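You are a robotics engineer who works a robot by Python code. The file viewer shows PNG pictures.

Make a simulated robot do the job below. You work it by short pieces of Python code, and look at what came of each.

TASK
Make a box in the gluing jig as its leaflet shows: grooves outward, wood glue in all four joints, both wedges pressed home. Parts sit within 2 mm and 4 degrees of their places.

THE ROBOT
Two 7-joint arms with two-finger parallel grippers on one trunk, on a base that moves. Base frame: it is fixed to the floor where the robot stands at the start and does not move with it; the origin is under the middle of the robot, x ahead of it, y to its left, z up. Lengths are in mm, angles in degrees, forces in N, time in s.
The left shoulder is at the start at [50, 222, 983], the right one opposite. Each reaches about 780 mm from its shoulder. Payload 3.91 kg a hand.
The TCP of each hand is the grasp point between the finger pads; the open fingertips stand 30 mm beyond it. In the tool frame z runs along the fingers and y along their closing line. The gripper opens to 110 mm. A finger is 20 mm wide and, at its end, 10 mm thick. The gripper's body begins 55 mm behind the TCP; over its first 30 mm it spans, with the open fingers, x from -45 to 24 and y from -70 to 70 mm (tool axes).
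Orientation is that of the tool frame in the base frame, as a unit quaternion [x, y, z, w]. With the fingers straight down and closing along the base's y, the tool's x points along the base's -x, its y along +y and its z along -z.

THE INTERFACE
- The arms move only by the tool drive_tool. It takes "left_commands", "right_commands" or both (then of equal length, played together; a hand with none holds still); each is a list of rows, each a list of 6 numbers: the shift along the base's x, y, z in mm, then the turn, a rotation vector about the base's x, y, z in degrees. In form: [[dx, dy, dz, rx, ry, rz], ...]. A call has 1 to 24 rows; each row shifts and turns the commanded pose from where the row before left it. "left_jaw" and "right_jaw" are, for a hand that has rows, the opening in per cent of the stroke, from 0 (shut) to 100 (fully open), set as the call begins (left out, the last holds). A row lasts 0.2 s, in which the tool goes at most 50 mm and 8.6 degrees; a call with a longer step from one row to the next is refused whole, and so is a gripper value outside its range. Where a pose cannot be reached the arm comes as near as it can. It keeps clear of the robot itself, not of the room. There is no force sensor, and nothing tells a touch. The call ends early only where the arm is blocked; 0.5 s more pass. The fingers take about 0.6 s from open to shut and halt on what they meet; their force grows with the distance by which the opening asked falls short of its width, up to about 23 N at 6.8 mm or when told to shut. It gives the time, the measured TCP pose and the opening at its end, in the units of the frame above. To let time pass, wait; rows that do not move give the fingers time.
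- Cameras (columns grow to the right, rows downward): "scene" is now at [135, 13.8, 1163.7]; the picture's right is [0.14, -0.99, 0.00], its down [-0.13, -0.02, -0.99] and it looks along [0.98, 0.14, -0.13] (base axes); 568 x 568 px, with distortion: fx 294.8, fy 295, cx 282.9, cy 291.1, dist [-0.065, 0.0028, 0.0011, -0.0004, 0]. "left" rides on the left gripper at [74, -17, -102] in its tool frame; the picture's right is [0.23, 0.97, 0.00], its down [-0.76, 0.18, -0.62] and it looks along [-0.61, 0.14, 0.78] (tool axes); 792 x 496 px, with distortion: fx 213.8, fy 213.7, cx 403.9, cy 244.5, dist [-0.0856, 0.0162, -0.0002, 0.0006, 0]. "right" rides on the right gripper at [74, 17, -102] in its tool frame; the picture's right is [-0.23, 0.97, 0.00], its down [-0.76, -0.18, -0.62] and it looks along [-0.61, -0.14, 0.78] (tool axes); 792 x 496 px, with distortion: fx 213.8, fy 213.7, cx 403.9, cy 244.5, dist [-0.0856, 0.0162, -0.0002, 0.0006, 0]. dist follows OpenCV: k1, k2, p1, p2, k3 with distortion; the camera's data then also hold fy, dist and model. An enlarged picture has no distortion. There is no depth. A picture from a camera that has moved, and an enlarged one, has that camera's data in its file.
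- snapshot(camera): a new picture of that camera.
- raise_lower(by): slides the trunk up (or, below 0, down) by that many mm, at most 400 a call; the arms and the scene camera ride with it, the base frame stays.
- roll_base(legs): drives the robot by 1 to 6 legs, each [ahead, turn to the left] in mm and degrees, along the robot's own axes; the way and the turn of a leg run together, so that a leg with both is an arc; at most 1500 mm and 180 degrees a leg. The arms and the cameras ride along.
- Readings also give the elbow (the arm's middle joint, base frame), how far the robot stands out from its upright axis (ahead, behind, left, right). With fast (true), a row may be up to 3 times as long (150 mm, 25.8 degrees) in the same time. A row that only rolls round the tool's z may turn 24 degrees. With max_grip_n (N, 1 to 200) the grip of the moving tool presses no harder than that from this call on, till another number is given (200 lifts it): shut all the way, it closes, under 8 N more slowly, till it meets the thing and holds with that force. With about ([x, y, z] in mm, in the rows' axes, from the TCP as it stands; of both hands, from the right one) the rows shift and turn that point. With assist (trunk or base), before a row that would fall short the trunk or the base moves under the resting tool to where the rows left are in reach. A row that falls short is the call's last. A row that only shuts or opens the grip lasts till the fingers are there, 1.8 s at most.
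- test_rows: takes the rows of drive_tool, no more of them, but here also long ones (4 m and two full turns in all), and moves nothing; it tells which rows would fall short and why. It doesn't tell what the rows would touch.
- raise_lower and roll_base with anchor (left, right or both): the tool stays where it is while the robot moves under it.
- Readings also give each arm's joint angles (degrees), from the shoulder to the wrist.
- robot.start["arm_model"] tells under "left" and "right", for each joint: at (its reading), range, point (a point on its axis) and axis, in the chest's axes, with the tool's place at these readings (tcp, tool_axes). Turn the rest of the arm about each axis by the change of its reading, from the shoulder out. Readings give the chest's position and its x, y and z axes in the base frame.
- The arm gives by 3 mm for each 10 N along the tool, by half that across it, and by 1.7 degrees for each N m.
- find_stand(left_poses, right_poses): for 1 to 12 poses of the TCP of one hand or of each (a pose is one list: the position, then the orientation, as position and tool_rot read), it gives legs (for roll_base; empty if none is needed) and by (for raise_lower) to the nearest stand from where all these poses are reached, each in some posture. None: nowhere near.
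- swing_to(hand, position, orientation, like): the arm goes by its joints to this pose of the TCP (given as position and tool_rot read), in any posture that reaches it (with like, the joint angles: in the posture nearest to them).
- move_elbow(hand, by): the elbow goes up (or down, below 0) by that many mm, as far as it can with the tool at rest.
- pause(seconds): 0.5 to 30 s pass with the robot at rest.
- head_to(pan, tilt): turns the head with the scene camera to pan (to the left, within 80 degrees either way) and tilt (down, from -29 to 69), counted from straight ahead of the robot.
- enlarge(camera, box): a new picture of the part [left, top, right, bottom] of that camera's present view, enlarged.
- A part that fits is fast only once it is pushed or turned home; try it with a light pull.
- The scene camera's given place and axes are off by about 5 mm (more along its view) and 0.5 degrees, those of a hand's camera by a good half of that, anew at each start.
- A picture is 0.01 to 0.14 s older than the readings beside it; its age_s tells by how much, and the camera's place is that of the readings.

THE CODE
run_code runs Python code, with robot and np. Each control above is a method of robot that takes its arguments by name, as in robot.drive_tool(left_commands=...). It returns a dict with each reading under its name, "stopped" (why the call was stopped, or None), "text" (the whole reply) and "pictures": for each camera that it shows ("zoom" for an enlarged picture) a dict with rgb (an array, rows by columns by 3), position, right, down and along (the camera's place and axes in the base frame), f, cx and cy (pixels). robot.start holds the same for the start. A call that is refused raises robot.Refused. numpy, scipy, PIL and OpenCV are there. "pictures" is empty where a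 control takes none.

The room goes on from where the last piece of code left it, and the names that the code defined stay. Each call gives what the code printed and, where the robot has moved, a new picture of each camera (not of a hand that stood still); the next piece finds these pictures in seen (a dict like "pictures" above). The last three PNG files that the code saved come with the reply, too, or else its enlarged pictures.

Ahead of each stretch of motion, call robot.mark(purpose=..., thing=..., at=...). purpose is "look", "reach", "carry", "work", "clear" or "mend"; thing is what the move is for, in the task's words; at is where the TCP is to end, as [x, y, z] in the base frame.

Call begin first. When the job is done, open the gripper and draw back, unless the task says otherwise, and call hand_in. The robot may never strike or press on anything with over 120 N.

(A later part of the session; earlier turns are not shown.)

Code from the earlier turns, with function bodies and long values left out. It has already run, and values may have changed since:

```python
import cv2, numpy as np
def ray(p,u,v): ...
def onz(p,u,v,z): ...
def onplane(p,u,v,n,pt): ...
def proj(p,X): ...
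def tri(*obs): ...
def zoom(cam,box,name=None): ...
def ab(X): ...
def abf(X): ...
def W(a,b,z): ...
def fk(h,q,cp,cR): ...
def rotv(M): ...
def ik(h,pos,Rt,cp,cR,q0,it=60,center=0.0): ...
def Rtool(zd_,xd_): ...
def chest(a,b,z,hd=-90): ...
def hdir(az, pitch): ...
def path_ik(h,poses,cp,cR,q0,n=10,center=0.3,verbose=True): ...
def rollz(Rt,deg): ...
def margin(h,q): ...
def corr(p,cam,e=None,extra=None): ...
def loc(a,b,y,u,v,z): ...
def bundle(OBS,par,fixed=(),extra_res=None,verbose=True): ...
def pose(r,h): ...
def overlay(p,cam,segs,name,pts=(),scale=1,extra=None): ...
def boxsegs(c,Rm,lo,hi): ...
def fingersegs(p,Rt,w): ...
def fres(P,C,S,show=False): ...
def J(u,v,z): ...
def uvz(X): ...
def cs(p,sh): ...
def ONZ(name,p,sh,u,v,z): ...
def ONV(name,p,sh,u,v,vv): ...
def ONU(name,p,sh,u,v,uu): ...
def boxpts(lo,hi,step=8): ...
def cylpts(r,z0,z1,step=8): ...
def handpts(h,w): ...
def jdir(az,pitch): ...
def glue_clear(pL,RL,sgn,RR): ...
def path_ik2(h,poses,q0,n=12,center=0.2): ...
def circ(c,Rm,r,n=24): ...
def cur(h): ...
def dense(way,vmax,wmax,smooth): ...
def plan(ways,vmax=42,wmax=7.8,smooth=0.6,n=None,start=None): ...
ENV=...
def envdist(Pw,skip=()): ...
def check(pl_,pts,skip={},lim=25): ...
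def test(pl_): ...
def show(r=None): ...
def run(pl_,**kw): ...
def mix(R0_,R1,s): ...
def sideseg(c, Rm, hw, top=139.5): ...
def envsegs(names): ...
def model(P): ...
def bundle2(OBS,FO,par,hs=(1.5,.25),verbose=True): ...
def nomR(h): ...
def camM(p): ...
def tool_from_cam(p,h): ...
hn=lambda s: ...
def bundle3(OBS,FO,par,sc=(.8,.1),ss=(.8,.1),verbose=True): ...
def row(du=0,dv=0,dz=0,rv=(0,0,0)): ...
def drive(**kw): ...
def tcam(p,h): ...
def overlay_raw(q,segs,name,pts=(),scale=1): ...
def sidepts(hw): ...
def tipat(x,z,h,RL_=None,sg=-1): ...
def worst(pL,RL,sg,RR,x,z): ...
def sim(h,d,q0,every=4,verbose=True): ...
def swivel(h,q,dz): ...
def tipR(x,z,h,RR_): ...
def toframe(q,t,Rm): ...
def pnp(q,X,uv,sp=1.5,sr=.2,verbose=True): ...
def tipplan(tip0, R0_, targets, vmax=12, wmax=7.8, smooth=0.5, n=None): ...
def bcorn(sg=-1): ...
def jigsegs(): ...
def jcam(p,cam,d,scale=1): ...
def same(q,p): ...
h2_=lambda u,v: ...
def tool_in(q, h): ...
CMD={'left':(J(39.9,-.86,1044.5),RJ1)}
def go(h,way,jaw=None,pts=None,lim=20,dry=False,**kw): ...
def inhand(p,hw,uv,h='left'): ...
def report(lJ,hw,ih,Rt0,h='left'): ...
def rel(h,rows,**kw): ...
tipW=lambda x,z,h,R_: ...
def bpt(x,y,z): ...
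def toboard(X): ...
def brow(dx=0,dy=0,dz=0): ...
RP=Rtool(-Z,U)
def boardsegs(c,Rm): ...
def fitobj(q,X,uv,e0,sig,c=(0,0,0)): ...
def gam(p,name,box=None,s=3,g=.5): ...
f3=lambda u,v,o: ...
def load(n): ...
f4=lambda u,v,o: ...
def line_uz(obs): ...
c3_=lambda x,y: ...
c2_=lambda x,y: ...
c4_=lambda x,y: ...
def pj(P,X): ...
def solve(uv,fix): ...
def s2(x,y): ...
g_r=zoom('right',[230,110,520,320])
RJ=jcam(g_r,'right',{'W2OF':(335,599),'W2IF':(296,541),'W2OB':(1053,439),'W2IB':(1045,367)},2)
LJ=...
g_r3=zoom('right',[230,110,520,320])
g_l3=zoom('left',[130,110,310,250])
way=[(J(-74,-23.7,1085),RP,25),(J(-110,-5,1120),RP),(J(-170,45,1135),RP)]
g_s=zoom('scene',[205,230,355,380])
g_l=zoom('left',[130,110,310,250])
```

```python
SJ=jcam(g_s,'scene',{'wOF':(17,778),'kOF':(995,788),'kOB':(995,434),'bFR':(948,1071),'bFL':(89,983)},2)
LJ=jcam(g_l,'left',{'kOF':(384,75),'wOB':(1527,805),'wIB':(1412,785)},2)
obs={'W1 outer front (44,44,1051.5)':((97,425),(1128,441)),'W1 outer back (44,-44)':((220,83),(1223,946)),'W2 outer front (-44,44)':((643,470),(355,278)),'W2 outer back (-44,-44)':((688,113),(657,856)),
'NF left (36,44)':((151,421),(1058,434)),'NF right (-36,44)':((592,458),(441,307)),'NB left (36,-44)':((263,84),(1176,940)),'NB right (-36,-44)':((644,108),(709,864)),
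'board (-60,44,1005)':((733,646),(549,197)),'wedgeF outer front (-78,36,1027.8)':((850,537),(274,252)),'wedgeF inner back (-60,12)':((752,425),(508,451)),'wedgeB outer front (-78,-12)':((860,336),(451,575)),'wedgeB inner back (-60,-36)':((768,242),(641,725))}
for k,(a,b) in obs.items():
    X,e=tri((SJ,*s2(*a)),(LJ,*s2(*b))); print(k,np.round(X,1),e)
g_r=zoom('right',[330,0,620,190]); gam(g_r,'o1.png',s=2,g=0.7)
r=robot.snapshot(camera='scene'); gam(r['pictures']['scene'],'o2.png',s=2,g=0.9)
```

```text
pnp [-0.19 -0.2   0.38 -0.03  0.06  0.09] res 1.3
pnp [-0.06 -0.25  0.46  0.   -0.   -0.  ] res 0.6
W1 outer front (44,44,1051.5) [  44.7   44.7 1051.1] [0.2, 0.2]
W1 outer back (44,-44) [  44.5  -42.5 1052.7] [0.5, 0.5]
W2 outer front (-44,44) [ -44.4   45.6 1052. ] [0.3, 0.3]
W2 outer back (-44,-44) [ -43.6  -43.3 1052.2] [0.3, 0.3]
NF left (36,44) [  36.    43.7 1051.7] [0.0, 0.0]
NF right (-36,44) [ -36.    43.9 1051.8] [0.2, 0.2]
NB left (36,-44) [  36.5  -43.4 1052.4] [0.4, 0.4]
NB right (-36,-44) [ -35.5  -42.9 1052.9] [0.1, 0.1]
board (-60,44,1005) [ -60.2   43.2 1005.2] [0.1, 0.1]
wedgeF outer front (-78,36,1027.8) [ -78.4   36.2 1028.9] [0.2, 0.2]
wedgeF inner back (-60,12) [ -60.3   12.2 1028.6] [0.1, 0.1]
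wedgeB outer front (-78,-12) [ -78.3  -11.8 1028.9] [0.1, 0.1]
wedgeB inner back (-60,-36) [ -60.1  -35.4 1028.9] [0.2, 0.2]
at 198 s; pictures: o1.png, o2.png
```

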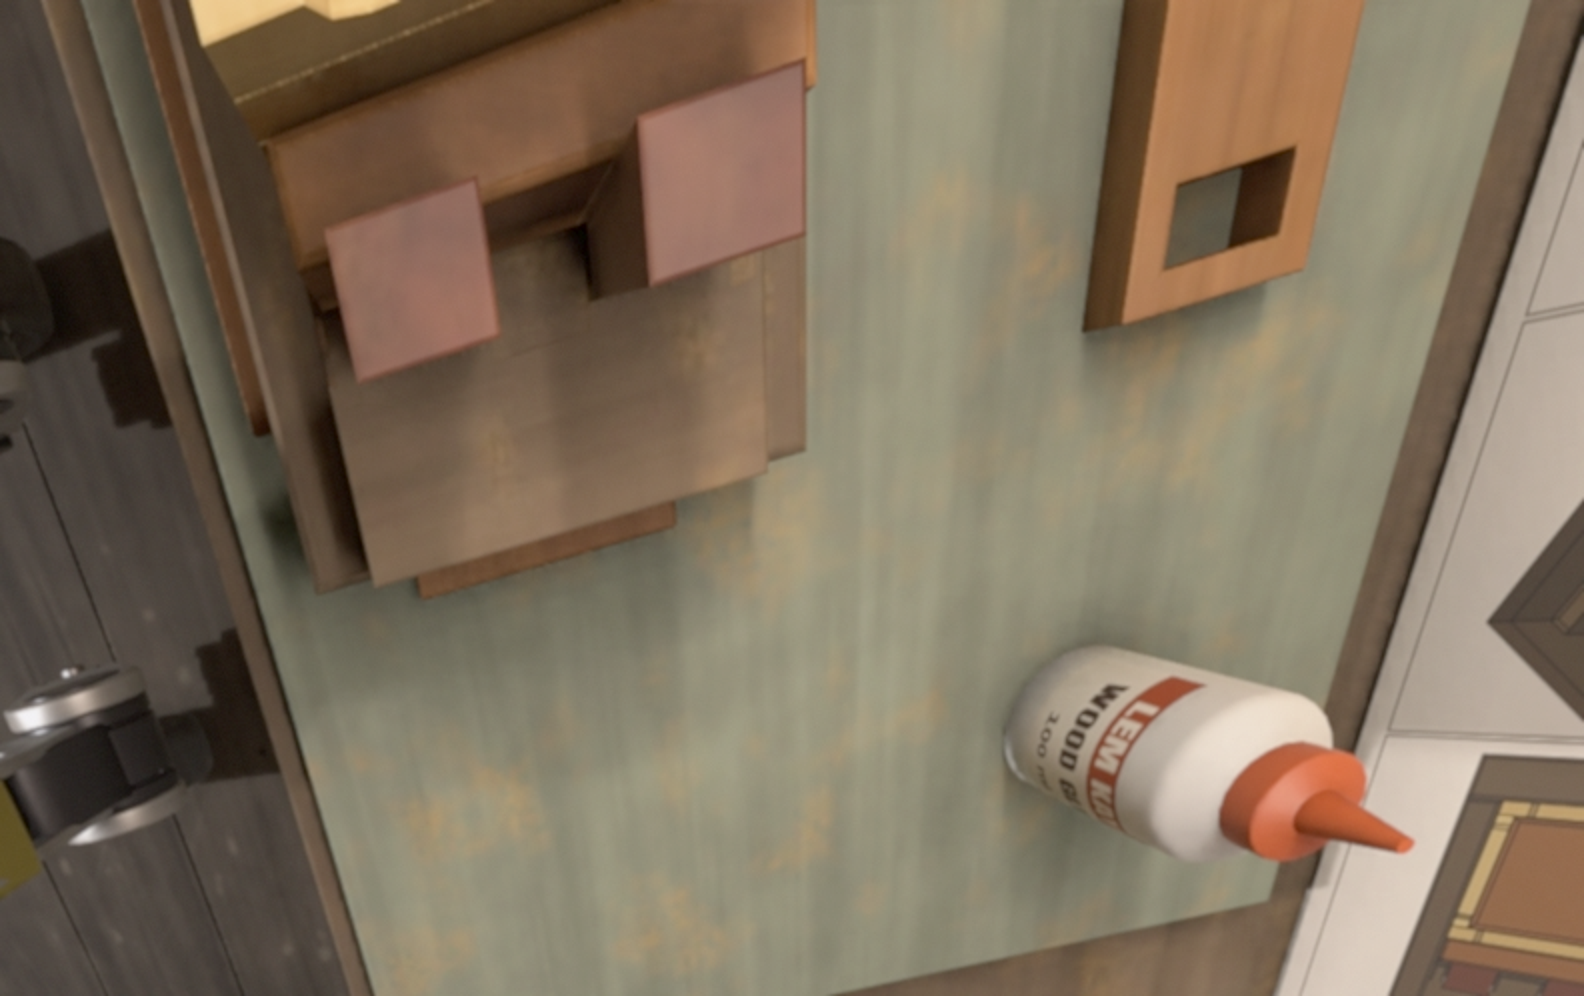

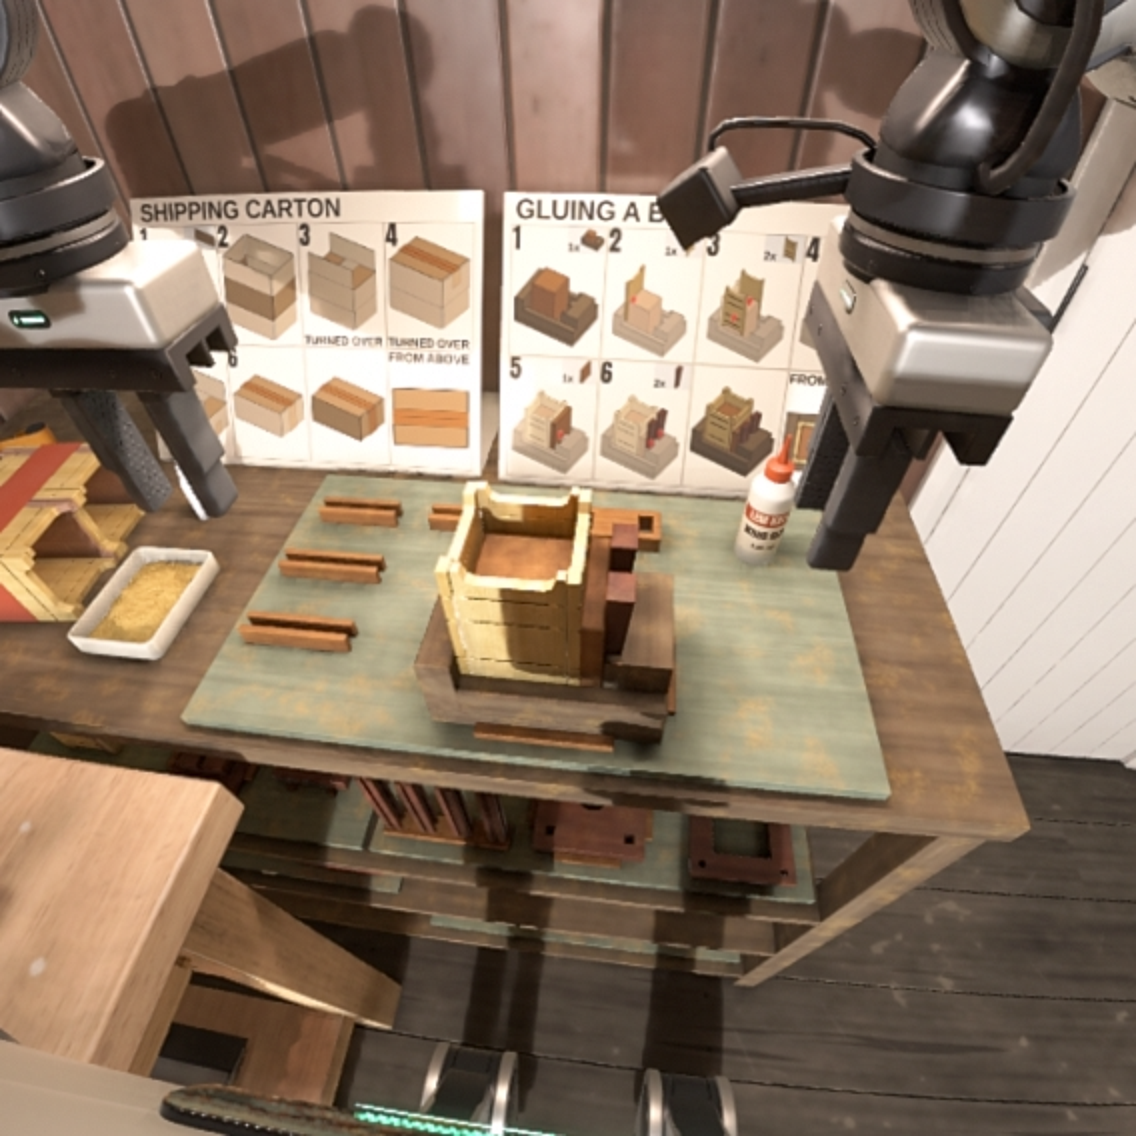

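Request:
hand_in()

```text
Handed in.
```

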